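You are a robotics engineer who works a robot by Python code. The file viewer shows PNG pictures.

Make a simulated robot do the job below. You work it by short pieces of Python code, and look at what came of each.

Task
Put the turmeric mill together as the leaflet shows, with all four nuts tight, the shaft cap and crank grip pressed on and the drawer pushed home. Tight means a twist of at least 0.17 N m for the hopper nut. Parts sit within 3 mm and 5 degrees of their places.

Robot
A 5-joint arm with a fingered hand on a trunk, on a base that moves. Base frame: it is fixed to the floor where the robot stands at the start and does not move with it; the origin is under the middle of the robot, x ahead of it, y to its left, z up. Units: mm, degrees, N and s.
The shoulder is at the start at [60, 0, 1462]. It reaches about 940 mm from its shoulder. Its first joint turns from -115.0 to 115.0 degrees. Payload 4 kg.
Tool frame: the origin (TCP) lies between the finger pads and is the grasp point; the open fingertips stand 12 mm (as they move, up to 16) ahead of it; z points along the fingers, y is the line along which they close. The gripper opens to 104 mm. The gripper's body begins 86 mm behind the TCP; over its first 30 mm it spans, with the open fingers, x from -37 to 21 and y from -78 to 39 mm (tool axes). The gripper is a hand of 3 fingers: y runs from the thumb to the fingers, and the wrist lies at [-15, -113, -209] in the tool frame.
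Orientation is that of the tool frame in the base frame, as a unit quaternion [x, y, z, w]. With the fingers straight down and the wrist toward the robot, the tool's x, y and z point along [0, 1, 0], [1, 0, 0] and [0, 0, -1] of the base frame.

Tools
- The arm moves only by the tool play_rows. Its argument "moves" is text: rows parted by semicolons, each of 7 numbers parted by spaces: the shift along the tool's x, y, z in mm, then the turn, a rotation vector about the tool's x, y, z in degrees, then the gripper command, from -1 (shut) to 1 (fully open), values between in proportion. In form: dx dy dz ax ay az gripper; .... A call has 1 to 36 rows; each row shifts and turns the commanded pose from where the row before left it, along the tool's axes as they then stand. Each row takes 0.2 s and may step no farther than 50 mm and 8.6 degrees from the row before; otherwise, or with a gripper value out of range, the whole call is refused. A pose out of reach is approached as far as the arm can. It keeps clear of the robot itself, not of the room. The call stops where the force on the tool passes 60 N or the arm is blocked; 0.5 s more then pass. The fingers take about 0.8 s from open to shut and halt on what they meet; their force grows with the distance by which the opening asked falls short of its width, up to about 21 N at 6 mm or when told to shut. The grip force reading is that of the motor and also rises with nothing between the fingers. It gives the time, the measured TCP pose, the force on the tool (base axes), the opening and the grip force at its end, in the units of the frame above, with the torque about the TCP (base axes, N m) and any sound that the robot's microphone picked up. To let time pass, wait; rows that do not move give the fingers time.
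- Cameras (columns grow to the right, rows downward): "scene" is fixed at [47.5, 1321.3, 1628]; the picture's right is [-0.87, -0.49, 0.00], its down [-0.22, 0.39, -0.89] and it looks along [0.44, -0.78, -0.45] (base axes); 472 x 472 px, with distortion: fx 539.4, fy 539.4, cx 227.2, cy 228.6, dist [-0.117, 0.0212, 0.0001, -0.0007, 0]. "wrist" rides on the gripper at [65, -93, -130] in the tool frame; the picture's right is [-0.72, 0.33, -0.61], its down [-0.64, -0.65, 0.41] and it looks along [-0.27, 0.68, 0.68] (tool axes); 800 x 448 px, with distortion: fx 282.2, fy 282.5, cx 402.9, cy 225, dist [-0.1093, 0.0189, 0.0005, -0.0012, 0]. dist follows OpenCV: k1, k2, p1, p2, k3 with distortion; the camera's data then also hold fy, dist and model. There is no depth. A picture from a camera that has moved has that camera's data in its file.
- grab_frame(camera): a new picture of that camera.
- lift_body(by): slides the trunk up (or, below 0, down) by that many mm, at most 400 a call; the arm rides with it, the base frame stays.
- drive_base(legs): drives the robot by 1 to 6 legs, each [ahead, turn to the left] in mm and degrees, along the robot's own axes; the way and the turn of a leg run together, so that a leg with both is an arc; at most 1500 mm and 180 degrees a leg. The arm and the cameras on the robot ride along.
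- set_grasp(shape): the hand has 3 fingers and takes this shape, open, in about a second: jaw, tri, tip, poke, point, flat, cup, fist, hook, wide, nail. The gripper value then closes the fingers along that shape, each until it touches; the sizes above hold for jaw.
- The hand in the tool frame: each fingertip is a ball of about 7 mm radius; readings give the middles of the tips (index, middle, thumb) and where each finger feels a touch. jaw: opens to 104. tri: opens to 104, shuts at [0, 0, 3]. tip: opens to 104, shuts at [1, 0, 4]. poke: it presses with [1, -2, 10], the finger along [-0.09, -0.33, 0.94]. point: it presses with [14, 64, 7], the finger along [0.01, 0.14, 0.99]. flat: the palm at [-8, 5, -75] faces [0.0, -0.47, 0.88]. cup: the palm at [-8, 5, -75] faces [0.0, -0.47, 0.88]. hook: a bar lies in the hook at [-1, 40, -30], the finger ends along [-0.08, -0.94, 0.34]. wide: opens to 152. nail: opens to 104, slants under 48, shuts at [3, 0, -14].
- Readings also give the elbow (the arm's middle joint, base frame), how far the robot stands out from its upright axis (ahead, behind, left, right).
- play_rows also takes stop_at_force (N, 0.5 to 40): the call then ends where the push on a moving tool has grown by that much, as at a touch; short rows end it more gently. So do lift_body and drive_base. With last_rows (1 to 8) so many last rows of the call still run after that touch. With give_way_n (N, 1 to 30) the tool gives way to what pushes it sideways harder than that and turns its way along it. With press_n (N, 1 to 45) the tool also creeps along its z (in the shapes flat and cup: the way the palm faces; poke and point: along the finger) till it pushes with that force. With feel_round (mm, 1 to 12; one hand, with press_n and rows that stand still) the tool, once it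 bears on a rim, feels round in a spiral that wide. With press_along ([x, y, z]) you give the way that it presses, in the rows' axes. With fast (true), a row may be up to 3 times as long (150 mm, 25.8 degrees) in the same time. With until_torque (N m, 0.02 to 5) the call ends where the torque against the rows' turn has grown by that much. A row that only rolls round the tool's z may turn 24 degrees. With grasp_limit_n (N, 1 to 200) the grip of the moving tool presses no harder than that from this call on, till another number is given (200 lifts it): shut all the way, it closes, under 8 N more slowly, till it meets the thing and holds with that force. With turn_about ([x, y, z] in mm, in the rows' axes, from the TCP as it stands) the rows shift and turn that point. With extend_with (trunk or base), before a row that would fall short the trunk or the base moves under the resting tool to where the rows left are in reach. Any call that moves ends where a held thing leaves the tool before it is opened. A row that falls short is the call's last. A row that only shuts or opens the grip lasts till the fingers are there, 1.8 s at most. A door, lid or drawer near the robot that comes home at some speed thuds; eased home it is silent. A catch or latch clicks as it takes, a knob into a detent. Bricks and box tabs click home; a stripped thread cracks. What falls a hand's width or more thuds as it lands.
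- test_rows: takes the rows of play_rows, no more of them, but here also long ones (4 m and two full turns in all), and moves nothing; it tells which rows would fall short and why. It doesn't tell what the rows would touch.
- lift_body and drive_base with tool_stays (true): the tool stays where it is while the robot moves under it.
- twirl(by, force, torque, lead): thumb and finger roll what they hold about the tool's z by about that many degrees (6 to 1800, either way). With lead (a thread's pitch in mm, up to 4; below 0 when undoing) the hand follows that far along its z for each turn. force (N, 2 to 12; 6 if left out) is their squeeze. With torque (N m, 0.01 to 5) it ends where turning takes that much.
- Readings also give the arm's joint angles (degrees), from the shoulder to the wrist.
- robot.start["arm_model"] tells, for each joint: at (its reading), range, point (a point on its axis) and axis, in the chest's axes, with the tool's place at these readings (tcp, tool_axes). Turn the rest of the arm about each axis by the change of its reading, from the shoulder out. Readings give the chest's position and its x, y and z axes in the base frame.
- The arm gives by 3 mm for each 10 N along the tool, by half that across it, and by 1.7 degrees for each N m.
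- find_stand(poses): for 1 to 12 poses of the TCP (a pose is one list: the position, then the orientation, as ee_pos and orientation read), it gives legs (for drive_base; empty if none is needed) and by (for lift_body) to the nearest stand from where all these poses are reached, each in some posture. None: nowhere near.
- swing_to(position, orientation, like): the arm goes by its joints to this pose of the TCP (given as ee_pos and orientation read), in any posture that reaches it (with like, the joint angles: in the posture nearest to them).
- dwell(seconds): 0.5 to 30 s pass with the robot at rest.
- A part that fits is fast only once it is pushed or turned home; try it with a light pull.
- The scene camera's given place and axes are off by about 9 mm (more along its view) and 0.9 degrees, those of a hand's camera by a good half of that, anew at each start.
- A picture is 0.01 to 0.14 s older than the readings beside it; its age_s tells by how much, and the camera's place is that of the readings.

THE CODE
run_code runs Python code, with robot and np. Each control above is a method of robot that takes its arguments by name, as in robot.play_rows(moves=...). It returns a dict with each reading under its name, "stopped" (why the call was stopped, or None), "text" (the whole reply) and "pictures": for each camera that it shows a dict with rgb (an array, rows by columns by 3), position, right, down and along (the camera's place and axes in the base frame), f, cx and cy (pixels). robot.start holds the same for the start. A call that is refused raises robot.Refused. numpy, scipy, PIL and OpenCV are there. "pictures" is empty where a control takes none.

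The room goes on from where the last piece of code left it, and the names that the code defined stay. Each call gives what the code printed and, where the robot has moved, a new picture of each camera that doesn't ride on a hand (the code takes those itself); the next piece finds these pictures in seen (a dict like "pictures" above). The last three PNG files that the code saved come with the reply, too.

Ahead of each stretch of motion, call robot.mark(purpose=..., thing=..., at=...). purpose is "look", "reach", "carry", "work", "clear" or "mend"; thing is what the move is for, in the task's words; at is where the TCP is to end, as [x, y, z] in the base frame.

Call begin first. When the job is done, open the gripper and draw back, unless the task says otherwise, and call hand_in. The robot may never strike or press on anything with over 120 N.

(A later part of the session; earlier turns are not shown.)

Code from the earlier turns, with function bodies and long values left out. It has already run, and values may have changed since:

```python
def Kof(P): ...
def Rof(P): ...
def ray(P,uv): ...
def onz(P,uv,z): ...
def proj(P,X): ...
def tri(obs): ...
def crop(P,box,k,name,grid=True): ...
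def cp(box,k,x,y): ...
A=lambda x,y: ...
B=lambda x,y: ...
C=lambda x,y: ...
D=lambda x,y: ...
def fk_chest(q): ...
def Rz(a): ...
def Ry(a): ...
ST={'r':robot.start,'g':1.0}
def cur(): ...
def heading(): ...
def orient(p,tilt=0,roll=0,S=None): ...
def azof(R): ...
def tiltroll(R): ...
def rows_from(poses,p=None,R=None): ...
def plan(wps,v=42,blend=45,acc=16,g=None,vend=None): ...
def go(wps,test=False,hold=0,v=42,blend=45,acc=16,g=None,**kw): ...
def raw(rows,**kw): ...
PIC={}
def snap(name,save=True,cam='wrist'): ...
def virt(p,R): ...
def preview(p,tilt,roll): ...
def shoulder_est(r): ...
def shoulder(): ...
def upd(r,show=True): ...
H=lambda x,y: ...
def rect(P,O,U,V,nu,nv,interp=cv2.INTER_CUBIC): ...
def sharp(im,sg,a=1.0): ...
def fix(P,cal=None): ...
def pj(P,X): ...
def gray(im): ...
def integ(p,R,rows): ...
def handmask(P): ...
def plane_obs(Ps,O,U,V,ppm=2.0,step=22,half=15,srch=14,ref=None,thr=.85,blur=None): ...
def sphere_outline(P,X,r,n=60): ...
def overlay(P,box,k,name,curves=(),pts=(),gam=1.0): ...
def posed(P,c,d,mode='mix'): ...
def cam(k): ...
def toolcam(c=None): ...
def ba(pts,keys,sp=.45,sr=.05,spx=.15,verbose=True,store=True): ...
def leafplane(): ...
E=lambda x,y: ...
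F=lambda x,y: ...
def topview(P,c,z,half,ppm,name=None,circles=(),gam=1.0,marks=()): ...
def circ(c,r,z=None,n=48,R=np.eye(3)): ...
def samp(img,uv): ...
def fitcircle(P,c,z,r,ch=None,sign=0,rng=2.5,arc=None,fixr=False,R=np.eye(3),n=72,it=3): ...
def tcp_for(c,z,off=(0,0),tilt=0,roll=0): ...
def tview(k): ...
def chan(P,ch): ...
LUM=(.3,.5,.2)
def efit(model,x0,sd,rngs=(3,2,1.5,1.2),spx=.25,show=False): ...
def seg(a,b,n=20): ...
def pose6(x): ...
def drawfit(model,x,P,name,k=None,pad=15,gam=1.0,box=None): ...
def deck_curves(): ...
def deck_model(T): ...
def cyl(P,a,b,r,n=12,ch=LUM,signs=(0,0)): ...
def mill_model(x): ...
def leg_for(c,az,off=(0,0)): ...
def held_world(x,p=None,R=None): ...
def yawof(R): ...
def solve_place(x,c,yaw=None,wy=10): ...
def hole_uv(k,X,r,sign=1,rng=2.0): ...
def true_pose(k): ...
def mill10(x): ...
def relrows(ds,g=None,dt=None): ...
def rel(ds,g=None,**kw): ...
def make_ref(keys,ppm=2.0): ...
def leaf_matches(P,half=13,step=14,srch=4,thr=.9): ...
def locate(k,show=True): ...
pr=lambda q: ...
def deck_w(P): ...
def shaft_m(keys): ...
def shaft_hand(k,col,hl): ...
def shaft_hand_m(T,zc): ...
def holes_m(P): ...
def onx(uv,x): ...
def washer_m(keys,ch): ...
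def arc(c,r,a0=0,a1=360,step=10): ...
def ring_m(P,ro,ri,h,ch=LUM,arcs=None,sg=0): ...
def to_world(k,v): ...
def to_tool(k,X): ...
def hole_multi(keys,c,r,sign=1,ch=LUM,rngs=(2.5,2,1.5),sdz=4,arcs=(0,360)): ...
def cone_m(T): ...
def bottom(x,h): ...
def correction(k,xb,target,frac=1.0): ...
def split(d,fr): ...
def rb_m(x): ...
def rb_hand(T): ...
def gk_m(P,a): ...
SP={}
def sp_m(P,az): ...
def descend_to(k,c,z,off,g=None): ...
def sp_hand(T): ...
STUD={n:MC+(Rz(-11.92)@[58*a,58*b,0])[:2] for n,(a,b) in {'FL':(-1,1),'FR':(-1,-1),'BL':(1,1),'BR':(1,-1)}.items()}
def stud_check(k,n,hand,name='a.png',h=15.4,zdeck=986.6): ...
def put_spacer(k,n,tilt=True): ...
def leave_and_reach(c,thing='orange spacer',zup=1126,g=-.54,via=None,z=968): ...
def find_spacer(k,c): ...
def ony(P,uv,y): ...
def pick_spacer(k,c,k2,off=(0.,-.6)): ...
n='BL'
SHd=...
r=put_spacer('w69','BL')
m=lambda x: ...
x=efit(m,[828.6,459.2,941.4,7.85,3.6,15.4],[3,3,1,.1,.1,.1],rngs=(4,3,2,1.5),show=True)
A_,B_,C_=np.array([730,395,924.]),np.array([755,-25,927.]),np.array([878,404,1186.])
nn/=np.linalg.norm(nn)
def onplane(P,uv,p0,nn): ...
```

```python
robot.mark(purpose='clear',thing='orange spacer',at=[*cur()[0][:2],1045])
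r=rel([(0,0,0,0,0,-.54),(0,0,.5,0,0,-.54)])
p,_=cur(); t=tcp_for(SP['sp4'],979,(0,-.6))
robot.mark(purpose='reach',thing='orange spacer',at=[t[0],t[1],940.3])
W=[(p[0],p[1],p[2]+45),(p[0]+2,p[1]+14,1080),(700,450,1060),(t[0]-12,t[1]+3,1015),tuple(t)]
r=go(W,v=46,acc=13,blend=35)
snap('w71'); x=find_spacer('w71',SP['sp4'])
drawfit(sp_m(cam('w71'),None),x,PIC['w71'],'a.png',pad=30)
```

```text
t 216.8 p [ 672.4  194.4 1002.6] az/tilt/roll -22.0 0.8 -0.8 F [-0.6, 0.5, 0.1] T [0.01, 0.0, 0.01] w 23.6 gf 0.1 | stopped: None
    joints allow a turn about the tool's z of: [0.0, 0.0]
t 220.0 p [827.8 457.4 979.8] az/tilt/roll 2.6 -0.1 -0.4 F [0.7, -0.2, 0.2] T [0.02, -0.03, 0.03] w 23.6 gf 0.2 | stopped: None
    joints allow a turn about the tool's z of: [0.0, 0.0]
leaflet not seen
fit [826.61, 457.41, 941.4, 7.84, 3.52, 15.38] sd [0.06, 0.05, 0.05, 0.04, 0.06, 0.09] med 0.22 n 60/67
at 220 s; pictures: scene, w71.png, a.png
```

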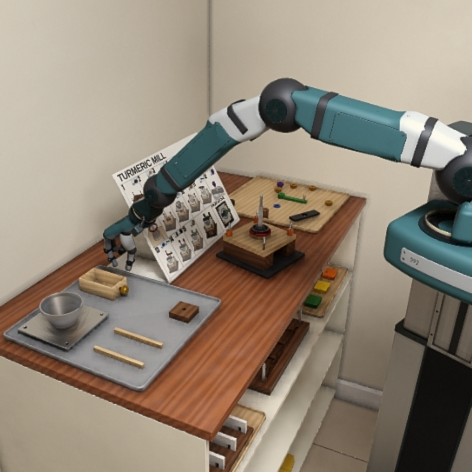

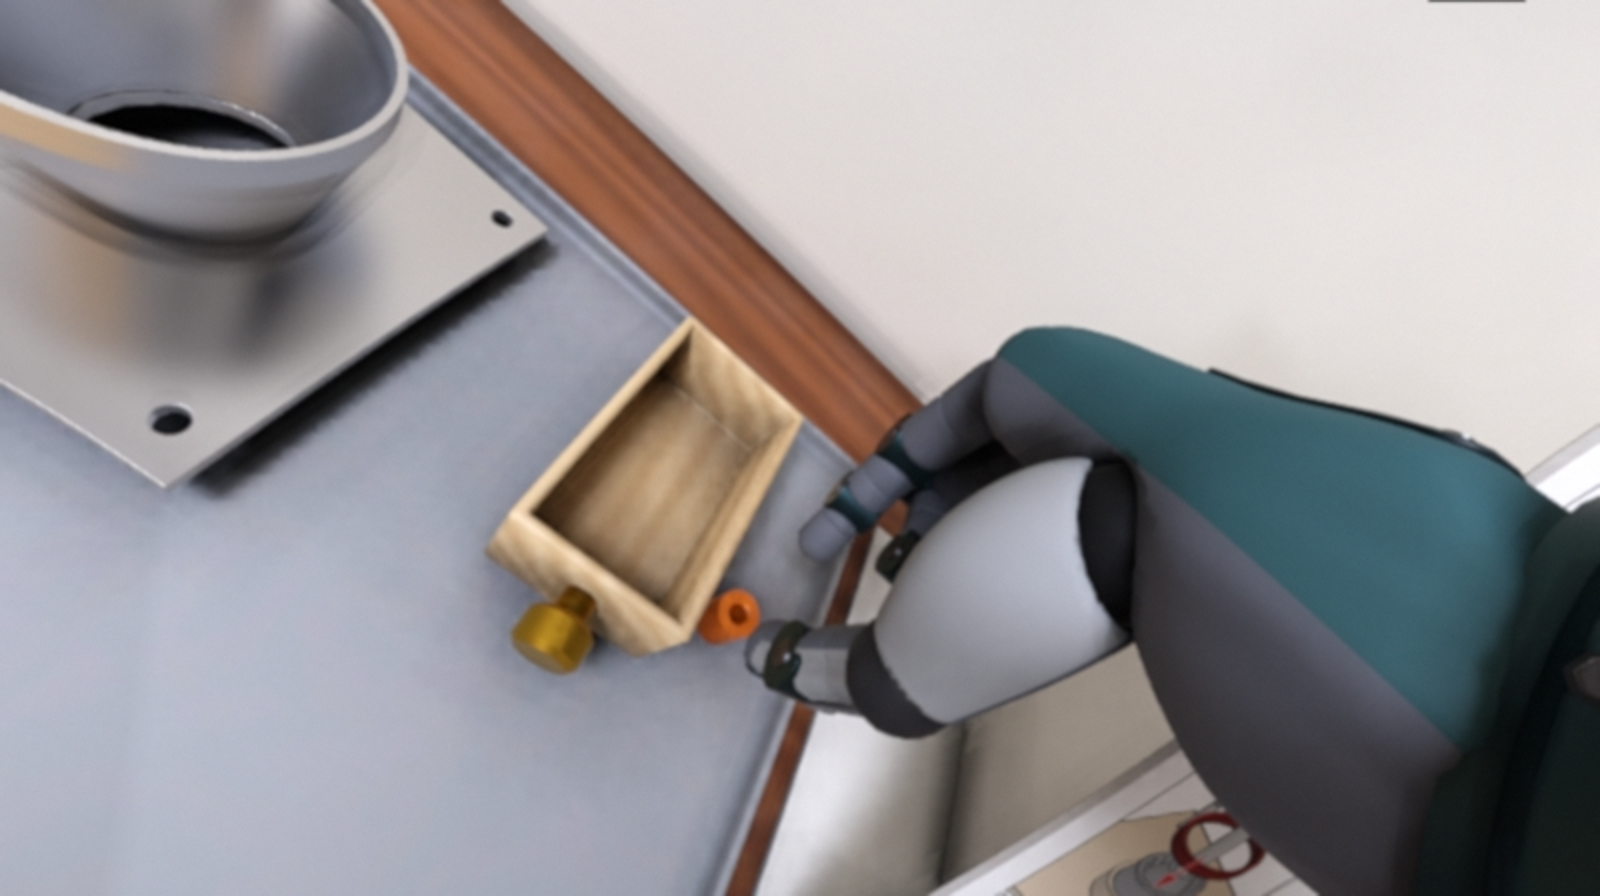

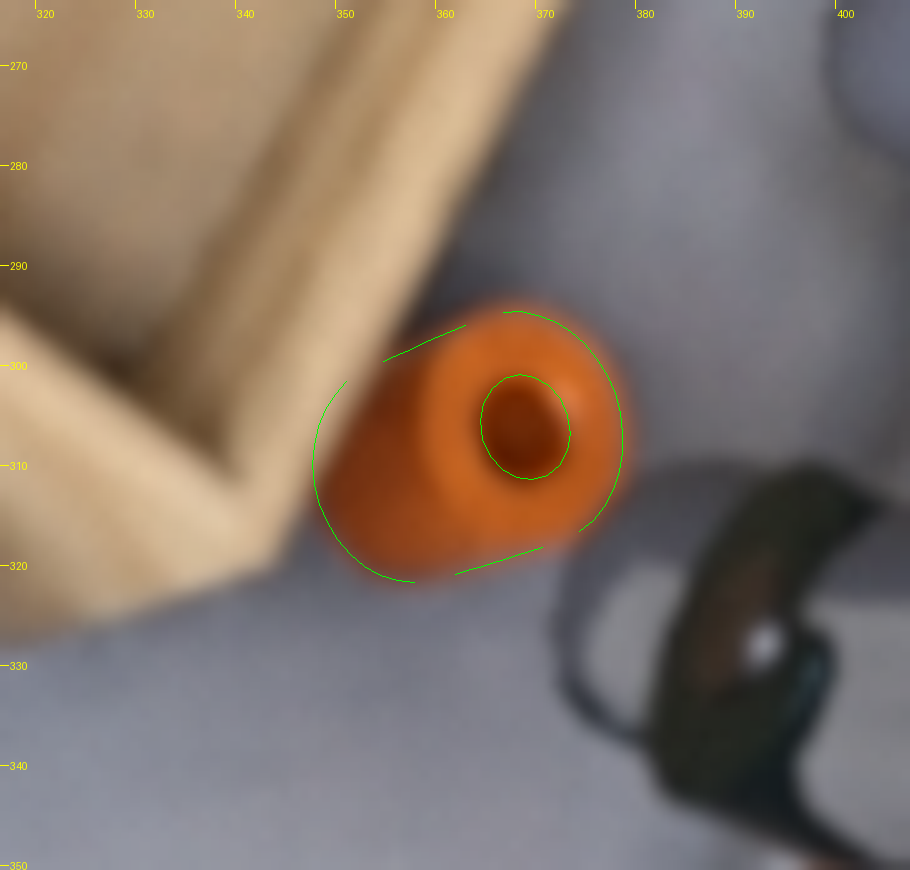

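```python
Pw=cam('w71'); print([to_tool('w71',onz(Pw,H(*uv),961)) for uv in [(688,638),(803,420)]], to_tool('w71',x[:3]))
c=np.array(x[:3])
r,SHd=pick_spacer('w71',c,'w72')
n='FL'
if abs(SHd[1])<2.2 and 'touch' in r['text']:
    SHd[3:5]=[0,0]
    b=bottom(SHd,15.4); v,e=solve_place([*b,SHd[3]*.7,SHd[4]*.7,0],np.array([*STUD[n],1027.5])); print(v)
    robot.mark(purpose='carry',thing='orange spacer',at=[v[0],v[1],1000.5]); p,_=cur()
    W=[(p[0],p[1],p[2]+70),(690,452,1050),(v[0]+8,v[1]+60,1078,v[3],v[4]),(v[0],v[1],1066,v[3],v[4]),tuple(v)]
    r=go(W,v=44,acc=12,blend=30,hold=1)
    snap('w73'); locate('w73')
    SHd=efit(sp_hand(tview('w73')),SHd,[3,3,.1,3,2],rngs=(2,1.5),show=True)
    stud_check('w73',n,sp_hand(tview('w73'))(SHd))
```

```text
[array([-26.15,  17.97, -18.05]), array([ 70.09,  19.01, -17.96])] [ -0.59  -0.67 -37.68]
t 221.5 p [827.8 456.8 939.1] az/tilt/roll 2.5 0.1 0.1 F [0.9, 0.7, -0.6] T [-0.04, 0.01, 0.0] w 23.6 gf 0.0 | stopped: None
    joints allow a turn about the tool's z of: [0.0, 0.0]
t 223.0 p [827.9 456.7 939.1] az/tilt/roll 2.5 0.1 0.1 F [-0.1, -0.1, -0.6] T [-0.01, 0.0, 0.01] w 10.7 gf 7.0 | stopped: None
    mean force: [0.07, -0.2, 0.24]
    touch: [[1.6, 8.0, 3.8], -, [-0.1, -7.2, 3.1]]
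    joints allow a turn about the tool's z of: [0.0, 0.0]
fit [-0.08, -0.17, 1.02, -3.16, 0.92] sd [0.13, 0.09, 0.1, 0.99, 1.29] med 0.23 n 40/47
[ 558.62  219.65 1041.88   -0.      0.  ]
t 226.8 p [ 559.3  220.  1042.1] az/tilt/roll -24.2 0.1 -0.1 F [-0.1, -0.2, 0.1] T [0.0, -0.02, -0.01] w 10.7 gf 7.1 | stopped: None
    touch: [[0.8, 8.5, 3.1], -, [-0.2, -6.6, 2.5]]
    joints allow a turn about the tool's z of: [0.0, 0.0]
leaflet 304 med 0.04 d [-0.56, -0.34, 0.46, 0.04, -0.01, -0.01] TCP [ 559.09  219.7  1041.93]
fit [-0.09, -0.15, 1.04, -0.79, 0.96] sd [0.12, 0.08, 0.1, 0.47, 0.86] med 0.22 n 47/47
at 227 s; pictures: scene, w73.png, a.png
```

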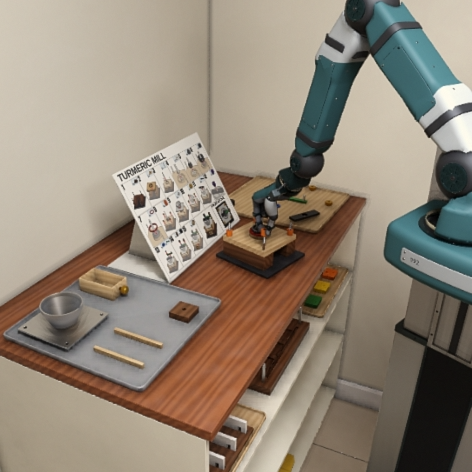

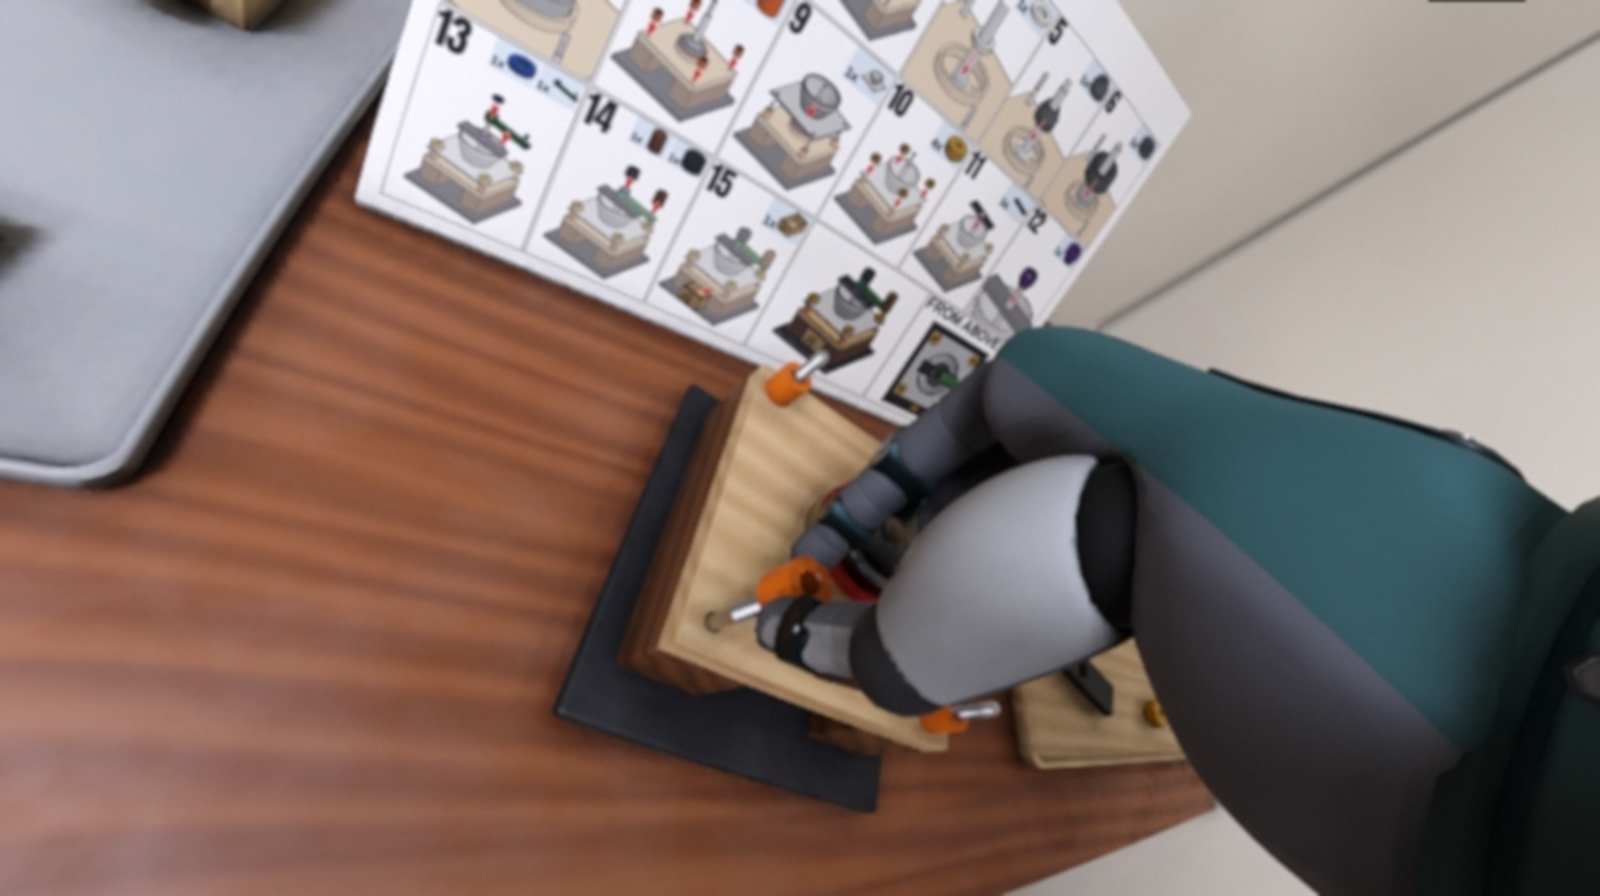

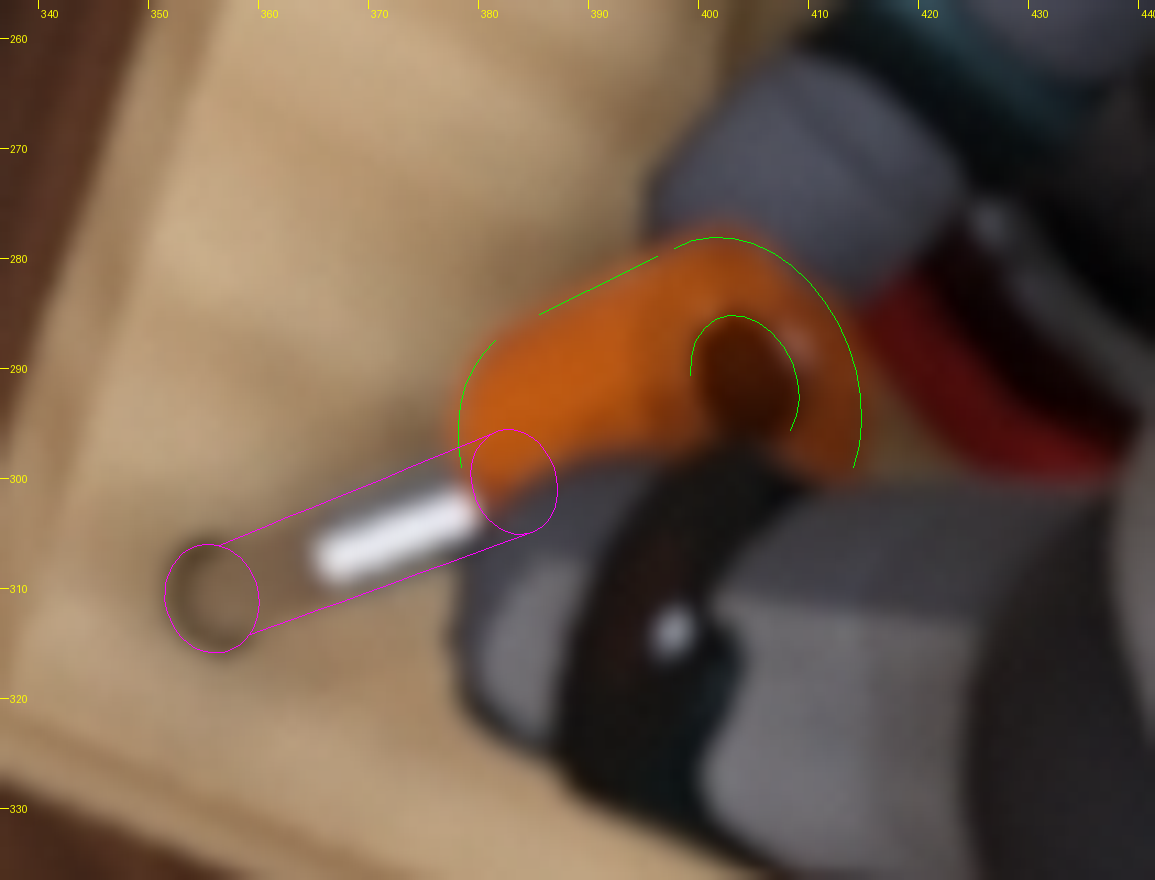

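```python
r=put_spacer('w73','FL')
snap('w74'); locate('w74')
```

```text
corr [-0.35 -0.04 -3.57  0.62  0.9 ]
t 230.5 p [ 559.2  220.7 1000.1] az/tilt/roll -24.1 0.7 1.1 F [0.4, 0.5, 1.4] T [0.01, -0.01, -0.01] w 10.6 gf 6.6 | stopped: stopped in row 15: the force on the tool changed by as much as was asked; the commanded pose now lies on the row's line, as far along as the tool got
    touch: [[0.4, 8.2, 4.0], -, [0.0, -7.2, 3.1]]
    joints allow a turn about the tool's z of: [0.0, 0.0]
    stopped in row 15: the force on the tool changed by as much as was asked; the commanded pose now lies on the row's line, as far along as the tool got
bottom z 985.7480289380502
leaflet 245 med 0.04 d [-0.22, -0.5, 0.01, 0.04, 0.08, -0.04] TCP [558.91 220.29 999.91]
at 231 s; pictures: scene, w74.png
```

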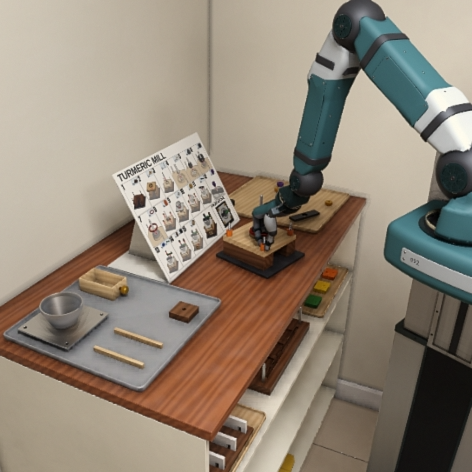

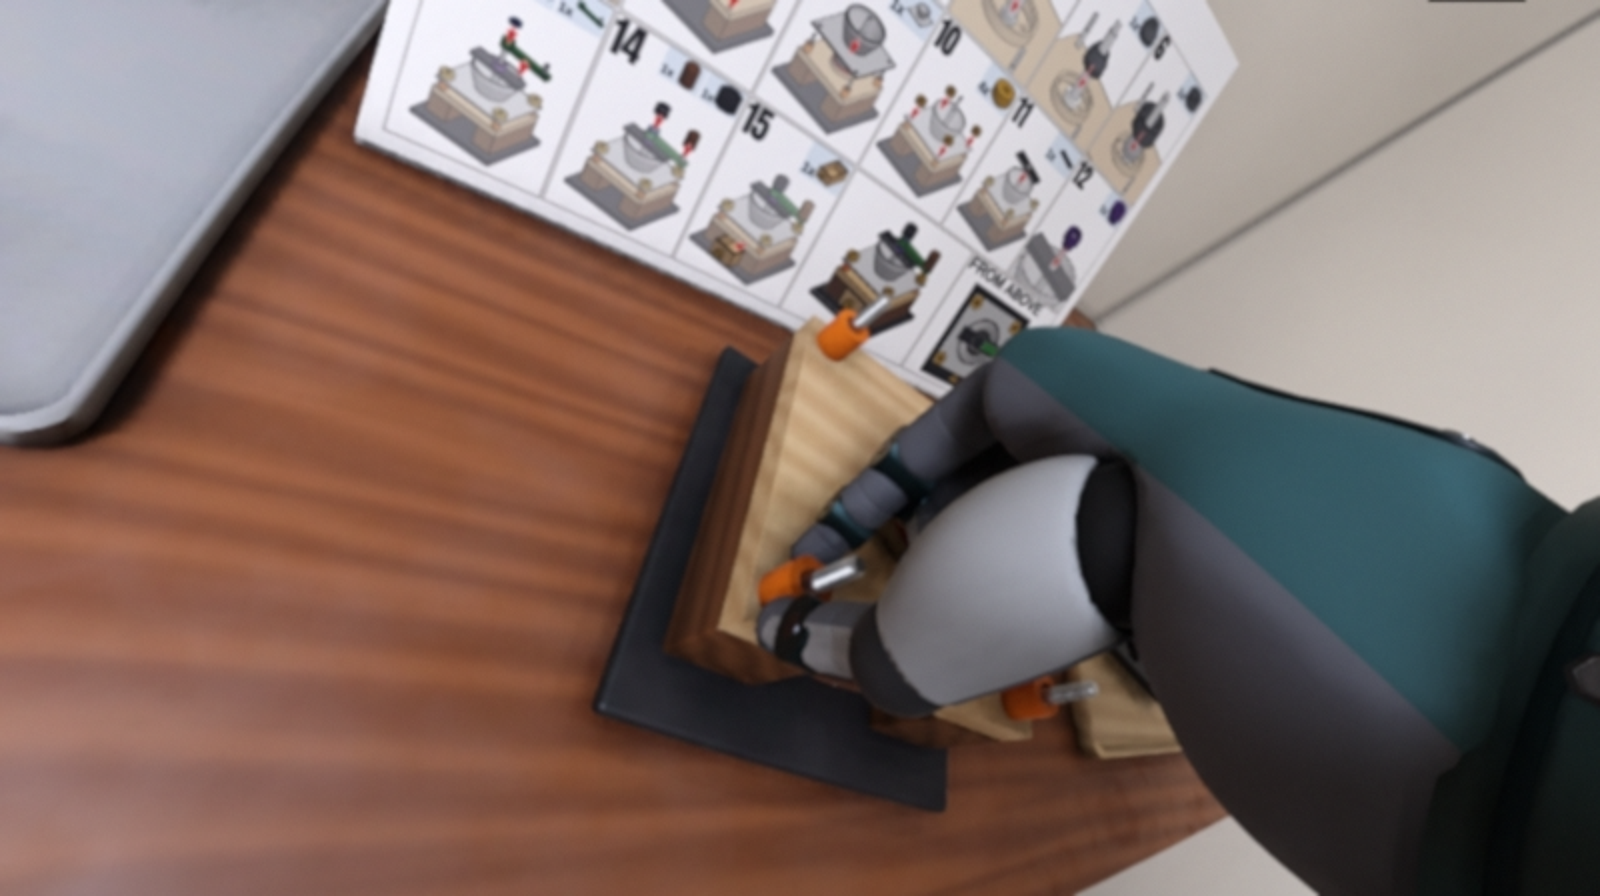

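```python
locate('w64')
for k in PIC:
    try:
        P=cam(k); uv=pj(P,np.array([823,663.5,960])); d=np.array([823,663.5,960])-P['position']
        if d@P['along']>0.55*np.linalg.norm(d) and 0<uv[0]<PIC[k]['rgb'].shape[1] and -30<uv[1]<448: print(k,uv,np.linalg.norm(d).round(),P['position'])
    except Exception as e: pass
print(tri([(cam('w63b'),H(605,198)),(cam('w67'),H(525,244)),(cam('w71'),H(171,420)),(cam('w64'),H(631,147))]))
print(tri([(cam('w63b'),H(733,128)),(cam('w67'),H(690,149)),(cam('w71'),H(501,217)),(cam('w64'),H(758,91))]))
crop(PIC['w71'],(0,0,300,260),4,'a.png')
```

```text
leaflet 31 med 0.10 d [-0.05, 0.32, -0.9, 0.02, 0.03, 0.03] TCP [681.24 464.97 939.85]
w0 [141.15 -28.27] 852.0 [ 208.52   88.7  1094.75]
s0 [ 62.63 312.94] 1221.0 [  51.24 1328.42 1632.61]
w3 [182.77  77.58] 516.0 [ 576.13  294.18 1221.82]
w5 [461.17 220.82] 339.0 [ 536.32  673.75 1140.75]
w6 [498.02 206.25] 307.0 [ 544.42  678.33 1087.41]
w7 [499.91 206.02] 306.0 [ 544.29  678.95 1086.36]
w8 [416.64 222.26] 410.0 [ 509.13  649.77 1223.45]
w9 [304.    56.83] 500.0 [ 535.76  349.63 1222.52]
w15 [411.43 160.83] 427.0 [ 512.96  492.69 1198.22]
w16 [438.35 139.  ] 398.0 [ 511.01  493.26 1138.66]
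w17 [402.82 169.79] 438.0 [ 511.76  492.97 1216.86]
s20 [ 62.63 312.94] 1221.0 [  51.24 1328.42 1632.61]
w32 [231.01 -20.77] 644.0 [ 503.08  184.81 1247.64]
w38 [210.22 -12.48] 641.0 [ 506.2   187.83 1251.18]
w44 [235.16 -16.81] 645.0 [ 499.14  186.75 1249.72]
s44 [ 62.63 312.94] 1221.0 [  51.24 1328.42 1632.61]
w57 [202.09  -3.75] 644.0 [ 502.55  187.22 1251.45]
s57 [ 62.63 312.94] 1221.0 [  51.24 1328.42 1632.61]
w58 [468.91 263.62] 500.0 [ 419.23  713.6  1250.61]
w60 [282.29 -20.63] 376.0 [ 525.93  487.92 1108.35]
w63 [300.66  14.69] 303.0 [ 589.16  525.77 1094.79]
w63b [300.67  14.69] 303.0 [ 589.16  525.77 1094.78]
w64 [313.27 -12.75] 291.0 [ 589.16  526.13 1065.06]
w67 [263.28  21.07] 266.0 [ 635.64  529.05 1092.46]
w68 [279.43 -11.1 ] 255.0 [ 633.45  530.04 1066.21]
w71 [100.08  50.79] 220.0 [ 737.31  521.7  1104.71]
(array([767.59, 602.81, 940.91]), [0.1, 0.4, 0.2, 0.5])
(array([882.87, 610.39, 940.97]), [0.5, 0.2, 0.4, 0.4])
at 231 s; pictures: a.png
```

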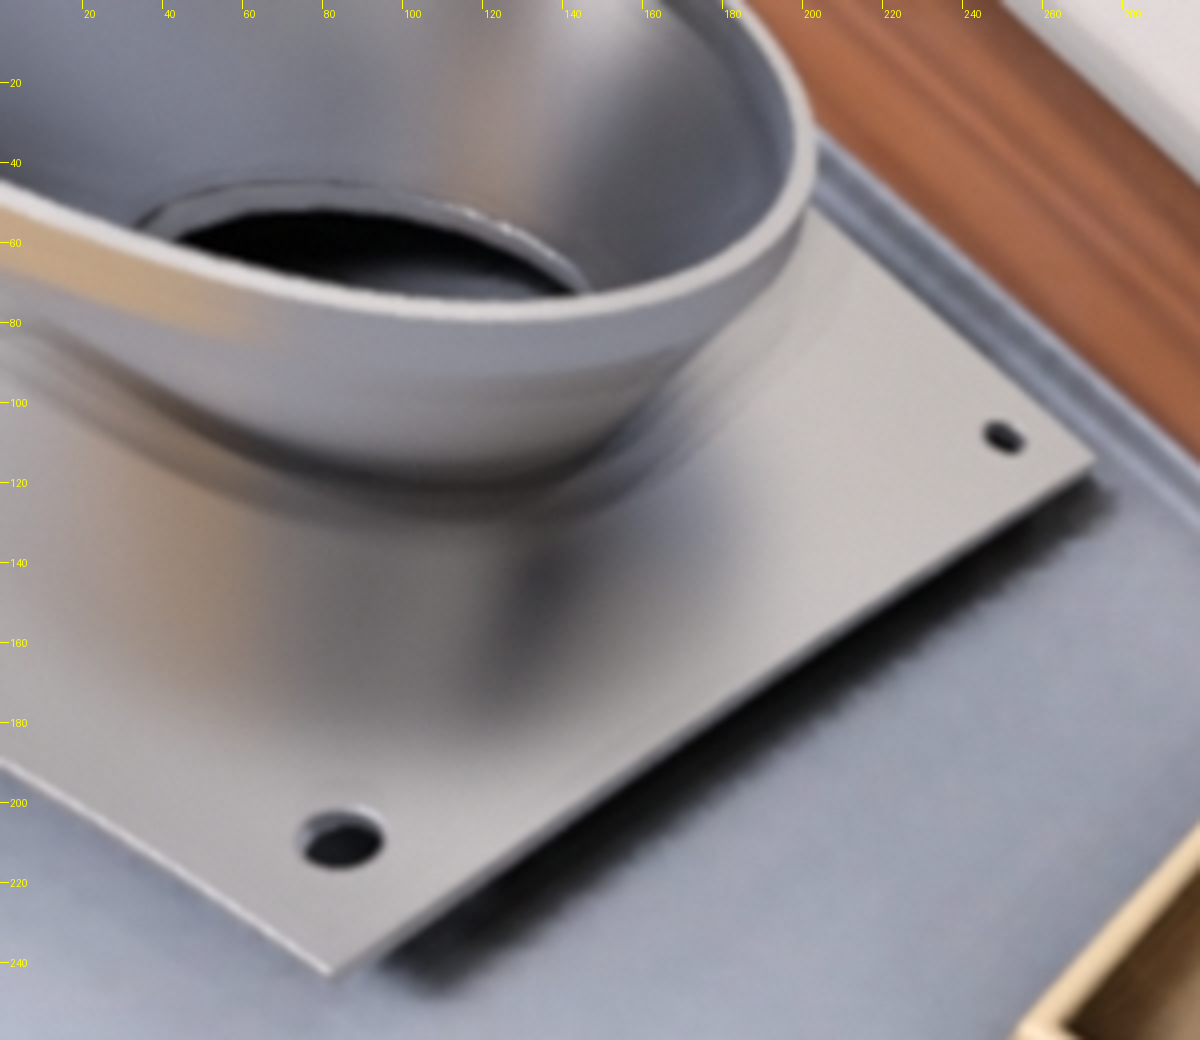

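```python
def hop_w(keys):
    def m(x):
        c=np.array(x[:3]); R=Rz(x[3]); hf=x[4]; out=[]
        for k in keys:
            P=cam(k); L=lambda X:np.array(X)@R.T+c
            out+=[(P,L(seg([-hf,-hf+4,0],[-hf,hf-4,0],20)),0,LUM),(P,L(seg([-hf+4,-hf,0],[hf-4,-hf,0],20)),0,LUM)]
            a=np.degrees(np.arctan2(c[1]-P['position'][1],c[0]-P['position'][0]))
            out+=[(P,arc(c+[0,0,x[5]],x[6],a-85,a+85,8),0,LUM),(P,arc(c+[0,0,x[5]],x[6],a+110,a+250,8),-1,LUM),(P,arc(c+[0,0,x[5]],x[7],a+110,a+250,8),1,LUM)]
            for sx,sy in ((-1,-1),(1,-1),(-1,1)): out.append((P,L(arc([58*sx,58*sy,0],3.5,0,360,30)),1,LUM))
        return out
    return m
ks=['w63b','w67','w71','w5','w6','w16']
HW=efit(hop_w(ks),[821.5,664.5,941,3.7,70,44,43,41],[3,3,2,2,1,4,2,2],rngs=(4,3,2,1.5),show=True)
drawfit(hop_w(['w71']),HW,PIC['w71'],'a.png',box=(0,0,300,260)); drawfit(hop_w(['w6']),HW,PIC['w6'],'b.png'); drawfit(hop_w(['w67']),HW,PIC['w67'],'c.png',box=(90,0,380,170))
```

```text
fit [821.78, 664.17, 940.61, 3.67, 70.86, 45.78, 45.89, 43.06] sd [0.05, 0.04, 0.06, 0.03, 0.05, 0.06, 0.05, 0.05] med 0.27 n 495/822
at 231 s; pictures: a.png, b.png, c.png
```

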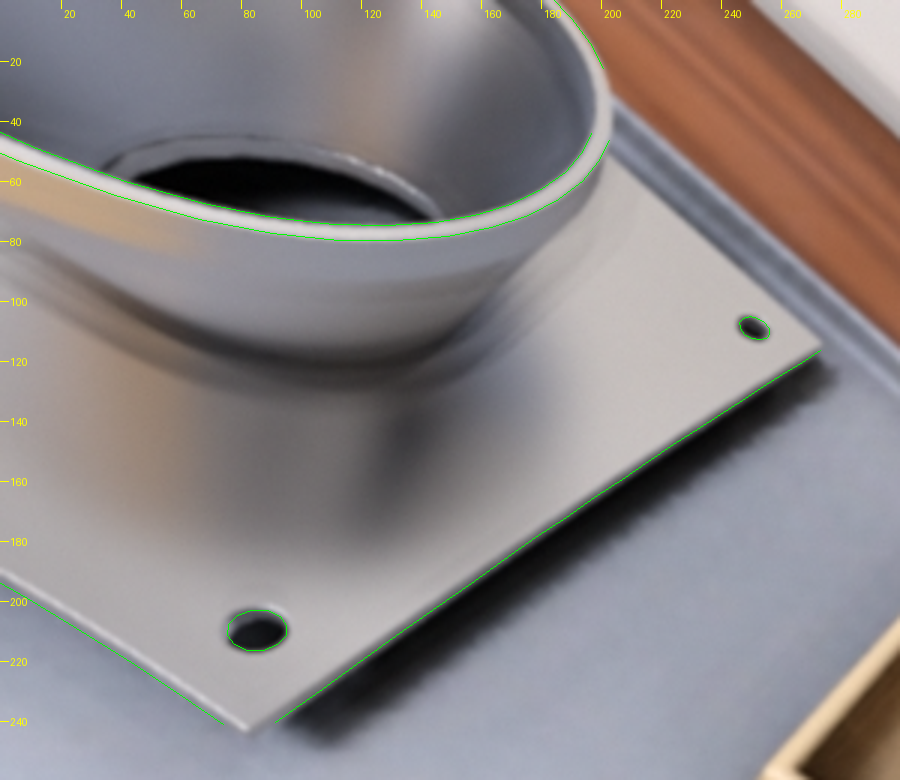

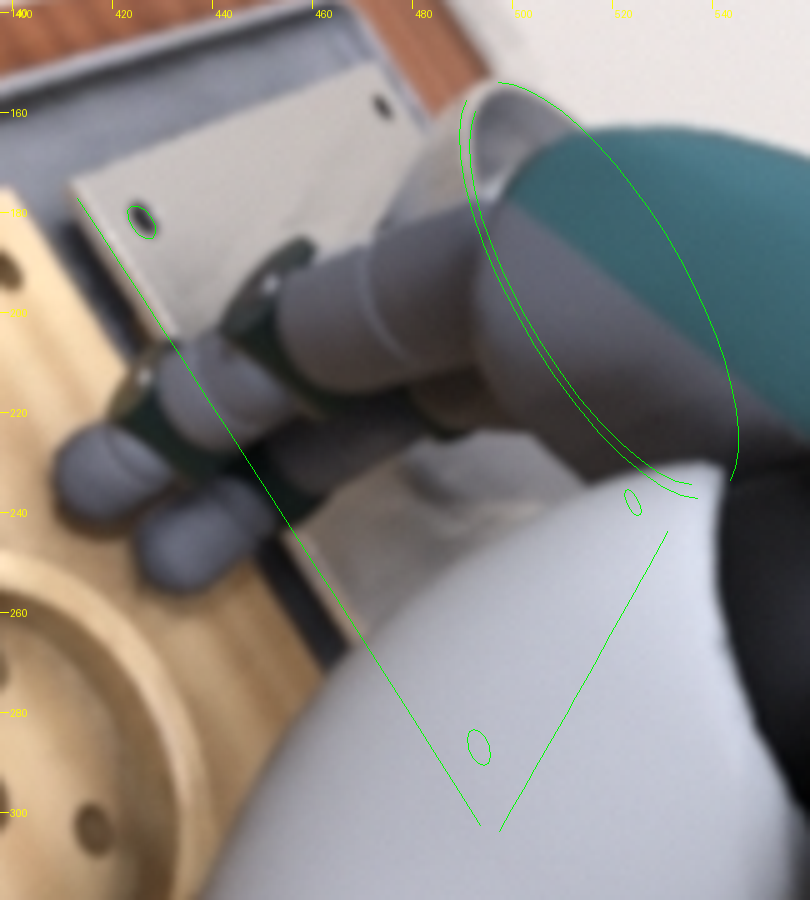

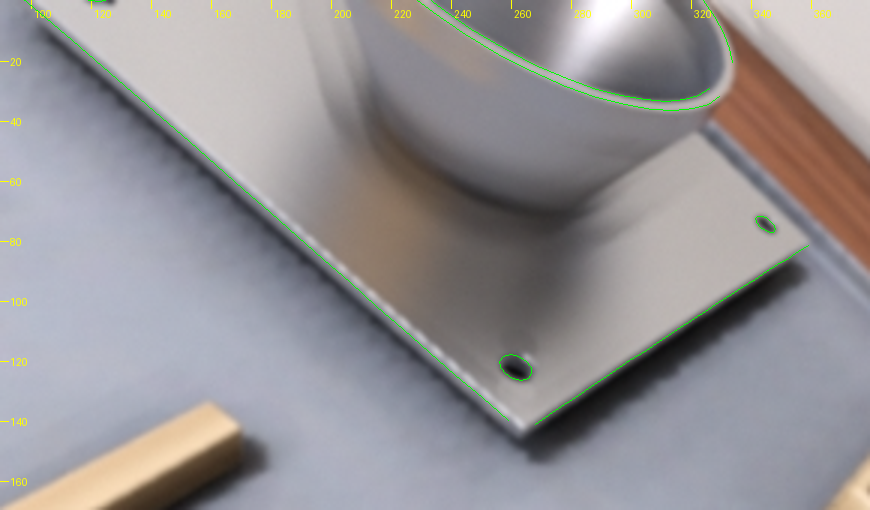

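```python
robot.mark(purpose='clear',thing='orange spacer',at=[*cur()[0][:2],1045])
r=rel([(0,0,0,0,0,-.54),(0,0,.5,0,0,-.54)])
p,_=cur(); t=tcp_for(HW[:2],1016,(-1.5,0)); print(t)
robot.mark(purpose='reach',thing='hopper',at=[t[0],t[1],984])
W=[(p[0],p[1],p[2]+45,0,0,-.54),(p[0]+3,p[1]+30,1078,0,0,-.54),(680,480,1075,0,0,.4),(t[0]-10,t[1]-10,1046,0,0,1),(*t,0,0,1)]
r=go(W,v=46,acc=13,blend=35)
r=upd(robot.set_grasp(shape='jaw')); ST['g']=1
snap('w75'); locate('w75')
```

```text
t 232.0 p [ 559.3  220.7 1000.4] az/tilt/roll -24.2 0.6 0.9 F [-0.7, 0.4, -0.4] T [0.02, -0.01, 0.0] w 22.6 gf 0.1 | stopped: None
    joints allow a turn about the tool's z of: [0.0, 0.0]
[ 821.31  665.59 1016.  ]
t 235.9 p [ 821.8  665.4 1017.8] az/tilt/roll 18.4 0.3 0.3 F [-0.6, 0.5, -0.8] T [0.0, -0.01, 0.04] w 100.9 gf 0.1 | stopped: None
    joints allow a turn about the tool's z of: [0.0, 0.0]
t 236.8 p [ 821.9  665.2 1017.9] az/tilt/roll 18.4 0.3 0.3 F [0.2, 0.4, 0.3] T [-0.01, 0.0, -0.06] w 99.8 gf 0.0 | stopped: None
leaflet not seen
at 237 s; pictures: scene, w75.png
```

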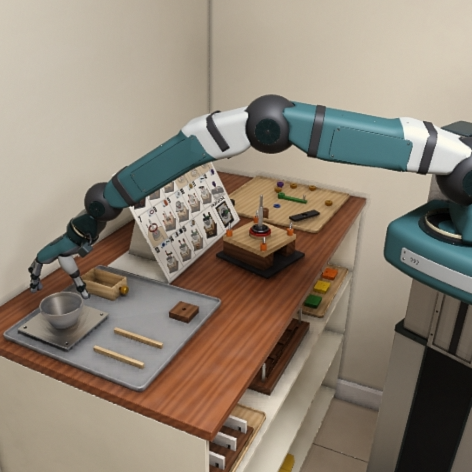

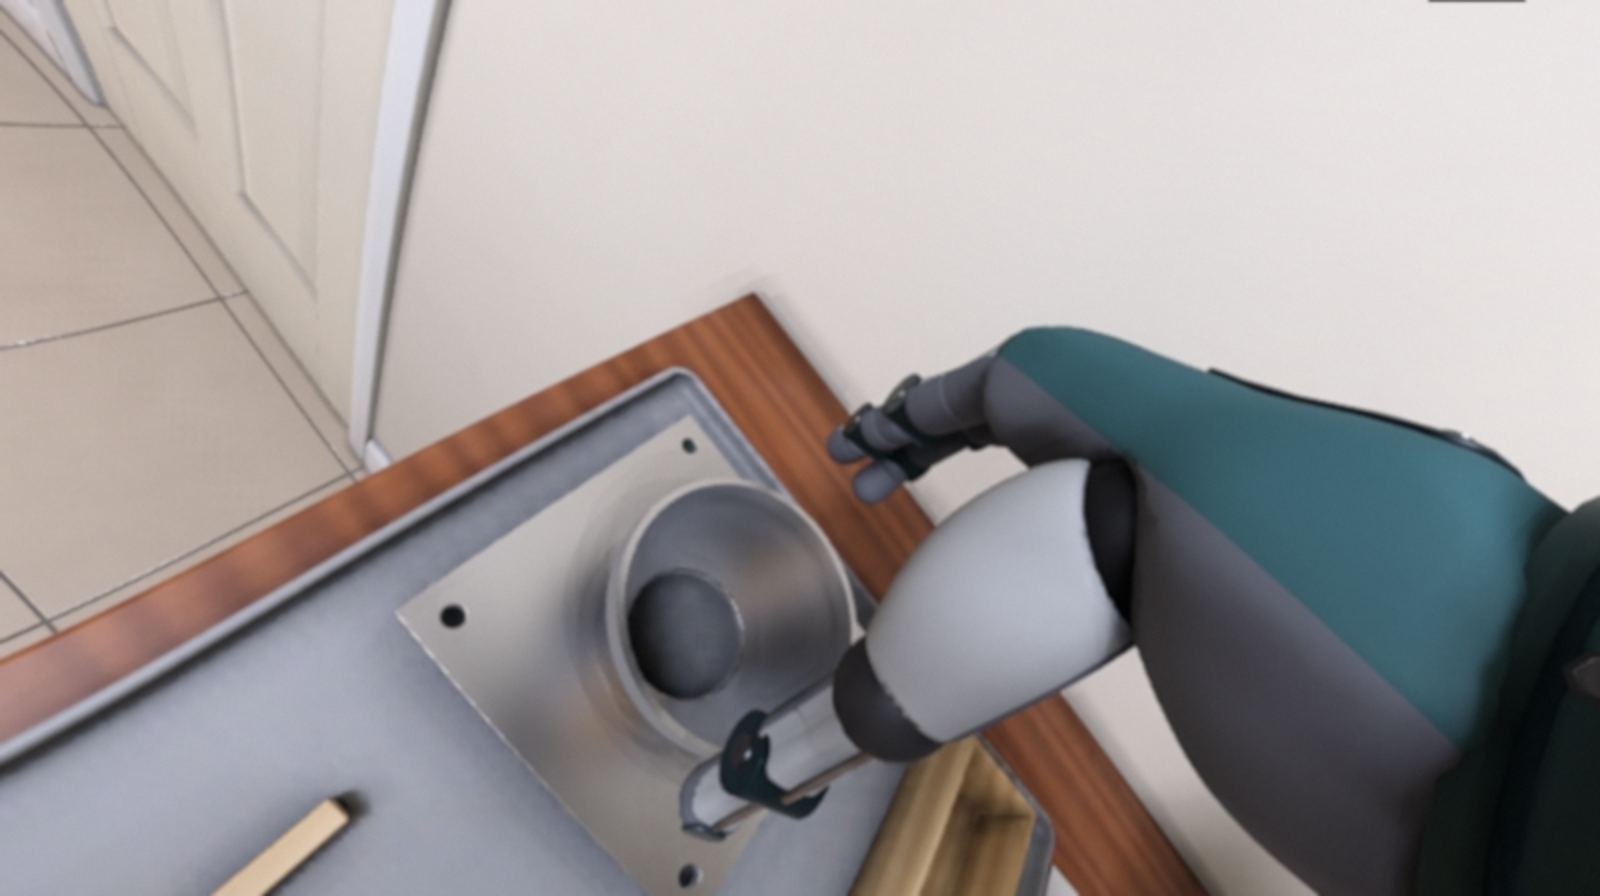

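```python
def hop_curves(hf=70,hz=45.8,ro=45.6,ri=43.2,rh=3.5,rc=23,holes=((-1,1),(1,1),(-1,-1)),a0=0):
    C=[(seg([-hf+4,hf,0],[hf-4,hf,0],24),0),(seg([-hf,-hf+45,0],[-hf,hf-4,0],20),0),(seg([hf,hf-4,0],[hf,hf-30,0],6),0)]
    C+=[(arc([0,0,hz],ro,a0-50,a0+150,8),0),(arc([0,0,hz],ri,a0-50,a0+150,8),0)]
    for sx,sy in holes: C.append((arc([58*sx,58*sy,0],rh,0,360,24),1))
    return C
def hop_m(P,**kw):
    def m(x):
        t,R=pose6(x[:6]); k2=dict(kw)
        if len(x)>6: k2.update(hf=x[6],hz=x[7],ro=x[8],ri=x[9],rh=x[10])
        return [(P,c@R.T+t,sg,LUM) for c,sg in hop_curves(**k2)]
    return m
x=efit(hop_m(cam('w75')),[*HW[:3],0,0,HW[3],70,45.8,45.6,43.2,3.5],[3,3,2,.4,.4,1,1,.5,.5,.5,.4],rngs=(4,3,2,1.5),show=True)
drawfit(hop_m(cam('w75')),x,PIC['w75'],'a.png'); HW2=x
print(to_tool('w75',x[:3]+np.array([0,0,x[7]])), ST['r']['fingertips'])
```

```text
fit [821.76, 664.66, 940.24, 0.02, -0.22, 3.52, 70.0, 46.62, 45.96, 43.23, 3.42] sd [0.07, 0.04, 0.13, 0.18, 0.13, 0.04, 0.05, 0.2, 0.17, 0.16, 0.03] med 0.13 n 137/150
[  0.3   -0.91 -30.35] [[5.5, 58.0, 3.3], [-10.9, 55.2, 3.8], [-0.1, -59.5, 2.2]]
at 237 s; pictures: a.png
```

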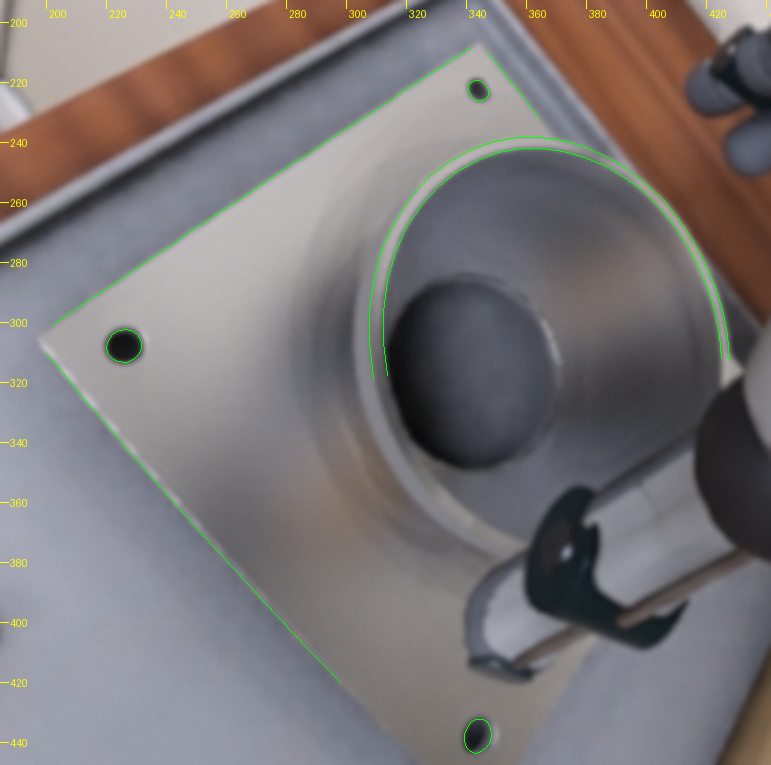

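```python
robot.mark(purpose='reach',thing='hopper',at=[821.9,665.5,984])
r=descend_to('w75',HW2[:2],984.0,(-1.3,-.8))
print(r['wrist_force'])
if abs(r['wrist_force'][2])<3:
    r=raw([[0,0,0,0,0,0,.45]]*2,grasp_limit_n=200)
    print(r['fingertips'])
    snap('w76')
```

```text
t 238.2 p [822.5 665.3 983.9] az/tilt/roll 18.5 -0.2 -0.2 F [0.7, -0.4, 0.0] T [-0.04, 0.03, 0.01] w 101.0 gf 0.1 | stopped: None
    joints allow a turn about the tool's z of: [0.0, 0.0]
[0.7, -0.4, 0.0]
t 239.4 p [822.5 665.3 983.9] az/tilt/roll 18.6 -0.1 -0.1 F [0.0, -0.2, 0.3] T [0.02, 0.0, 0.02] w 84.0 gf 20.9 | stopped: None
    mean force: [-0.17, 0.02, 0.0]
    touch: [[5.7, 44.0, 3.5], [-11.5, 43.2, 4.3], [-0.2, -45.1, 1.3]]
    joints allow a turn about the tool's z of: [0.0, 0.0]
[[6.0, 47.4, 4.1], [-11.3, 48.2, 4.1], [-0.2, -49.0, 3.0]]
at 239 s; pictures: scene, w76.png
```

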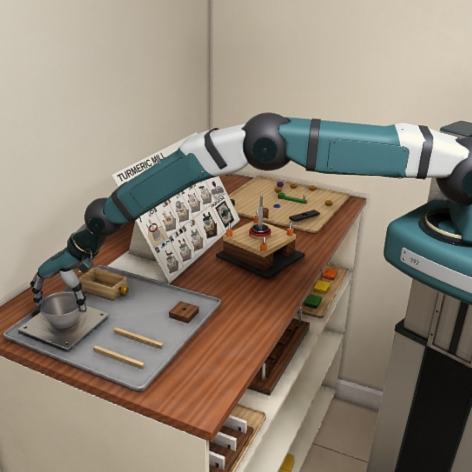

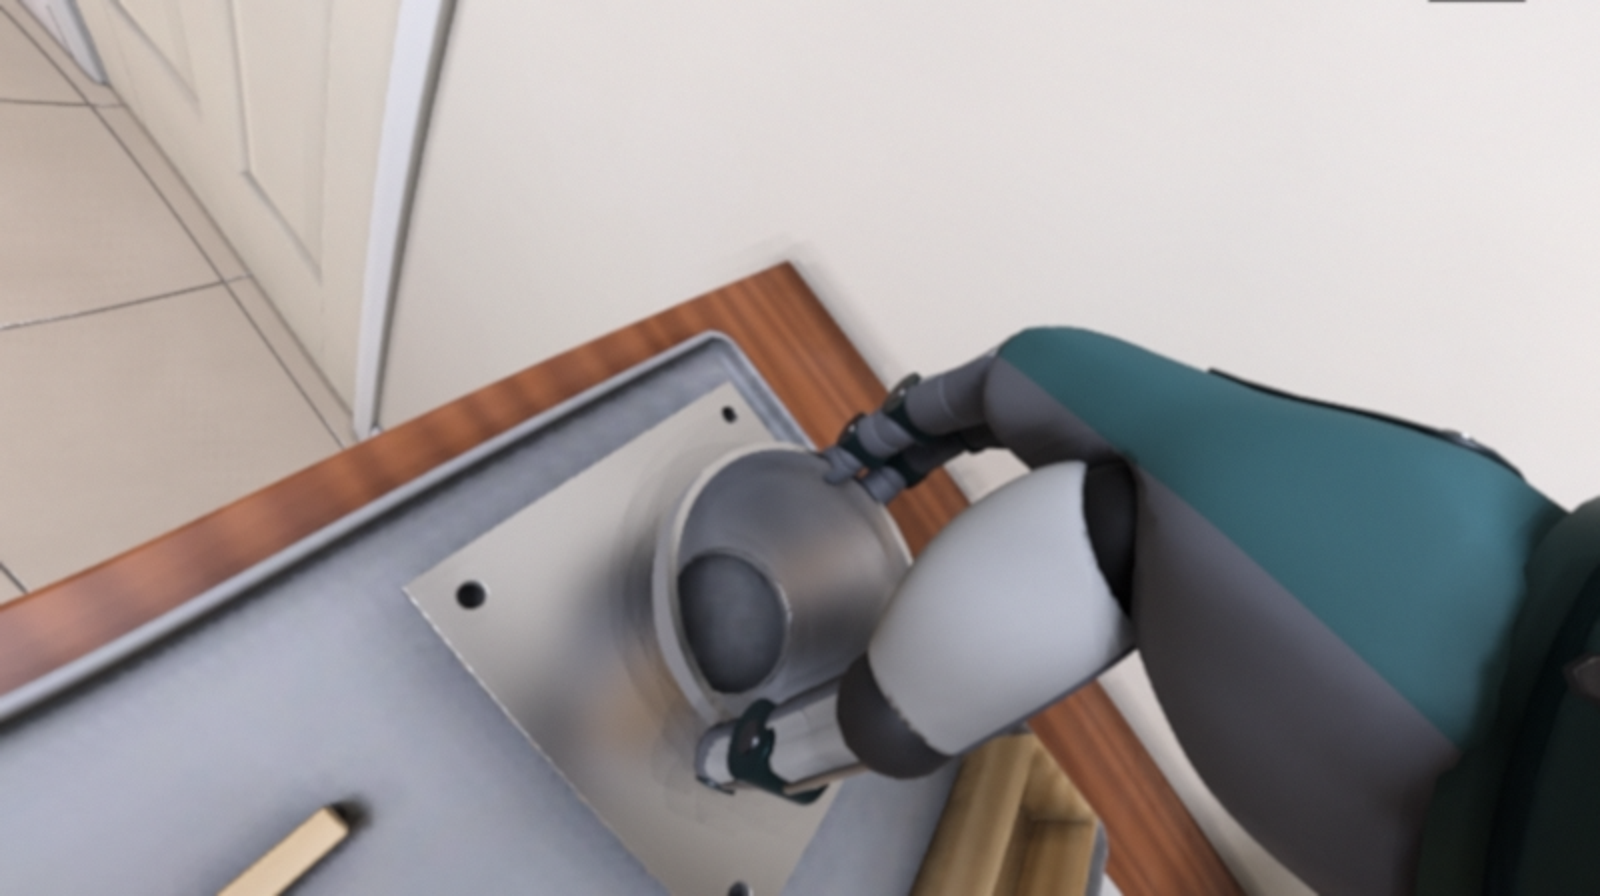

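```python
T=tview('w76'); x0=[0,-1,-43.5,0,0,-15]
HH0=efit(hop_m(T,hz=46.3,ro=45.9,rh=3.45),x0,[3,3,2,1,1,1],rngs=(4,3,2,1.5),show=True)
robot.mark(purpose='carry',thing='hopper',at=[603,151,1048])
p,_=cur()
W=[(p[0],p[1],p[2]+55),(p[0]-45,p[1]-18,1105),(564,534,1172)]
r=go(W,v=36,acc=8,blend=35,hold=2)
snap('w77'); locate('w77'); T=tview('w77')
HH=efit(hop_m(T,hz=46.3,ro=45.9,rh=3.45),HH0,[3,3,2,2,2,2],rngs=(4,3,2,1.5),show=True)
drawfit(hop_m(T,hz=46.3,ro=45.9,rh=3.45),HH,PIC['w77'],'a.png')
```

```text
fit [-0.87, -1.75, -43.59, -0.17, -0.32, -14.99] sd [0.04, 0.03, 0.08, 0.05, 0.05, 0.03] med 0.15 n 131/150
t 243.1 p [ 563.4  533.  1172.5] az/tilt/roll 13.0 0.0 -0.7 F [-0.2, 0.0, -2.7] T [0.0, -0.01, 0.0] w 84.0 gf 21.1 | stopped: None
    mean force: [-0.1, 0.01, -2.71]
    touch: [[6.4, 43.7, 4.4], [-11.0, 44.4, 4.2], [-0.9, -43.5, 0.7]]
    joints allow a turn about the tool's z of: [0.0, 0.0]
leaflet 152 med 0.07 d [0.12, 0.23, -0.16, 0.07, 0.02, 0.07] TCP [ 564.21  533.78 1171.97]
fit [-0.5, -1.38, -44.31, 0.55, -0.15, -15.02] sd [0.05, 0.04, 0.09, 0.06, 0.06, 0.04] med 0.17 n 120/150
at 243 s; pictures: scene, w77.png, a.png
```

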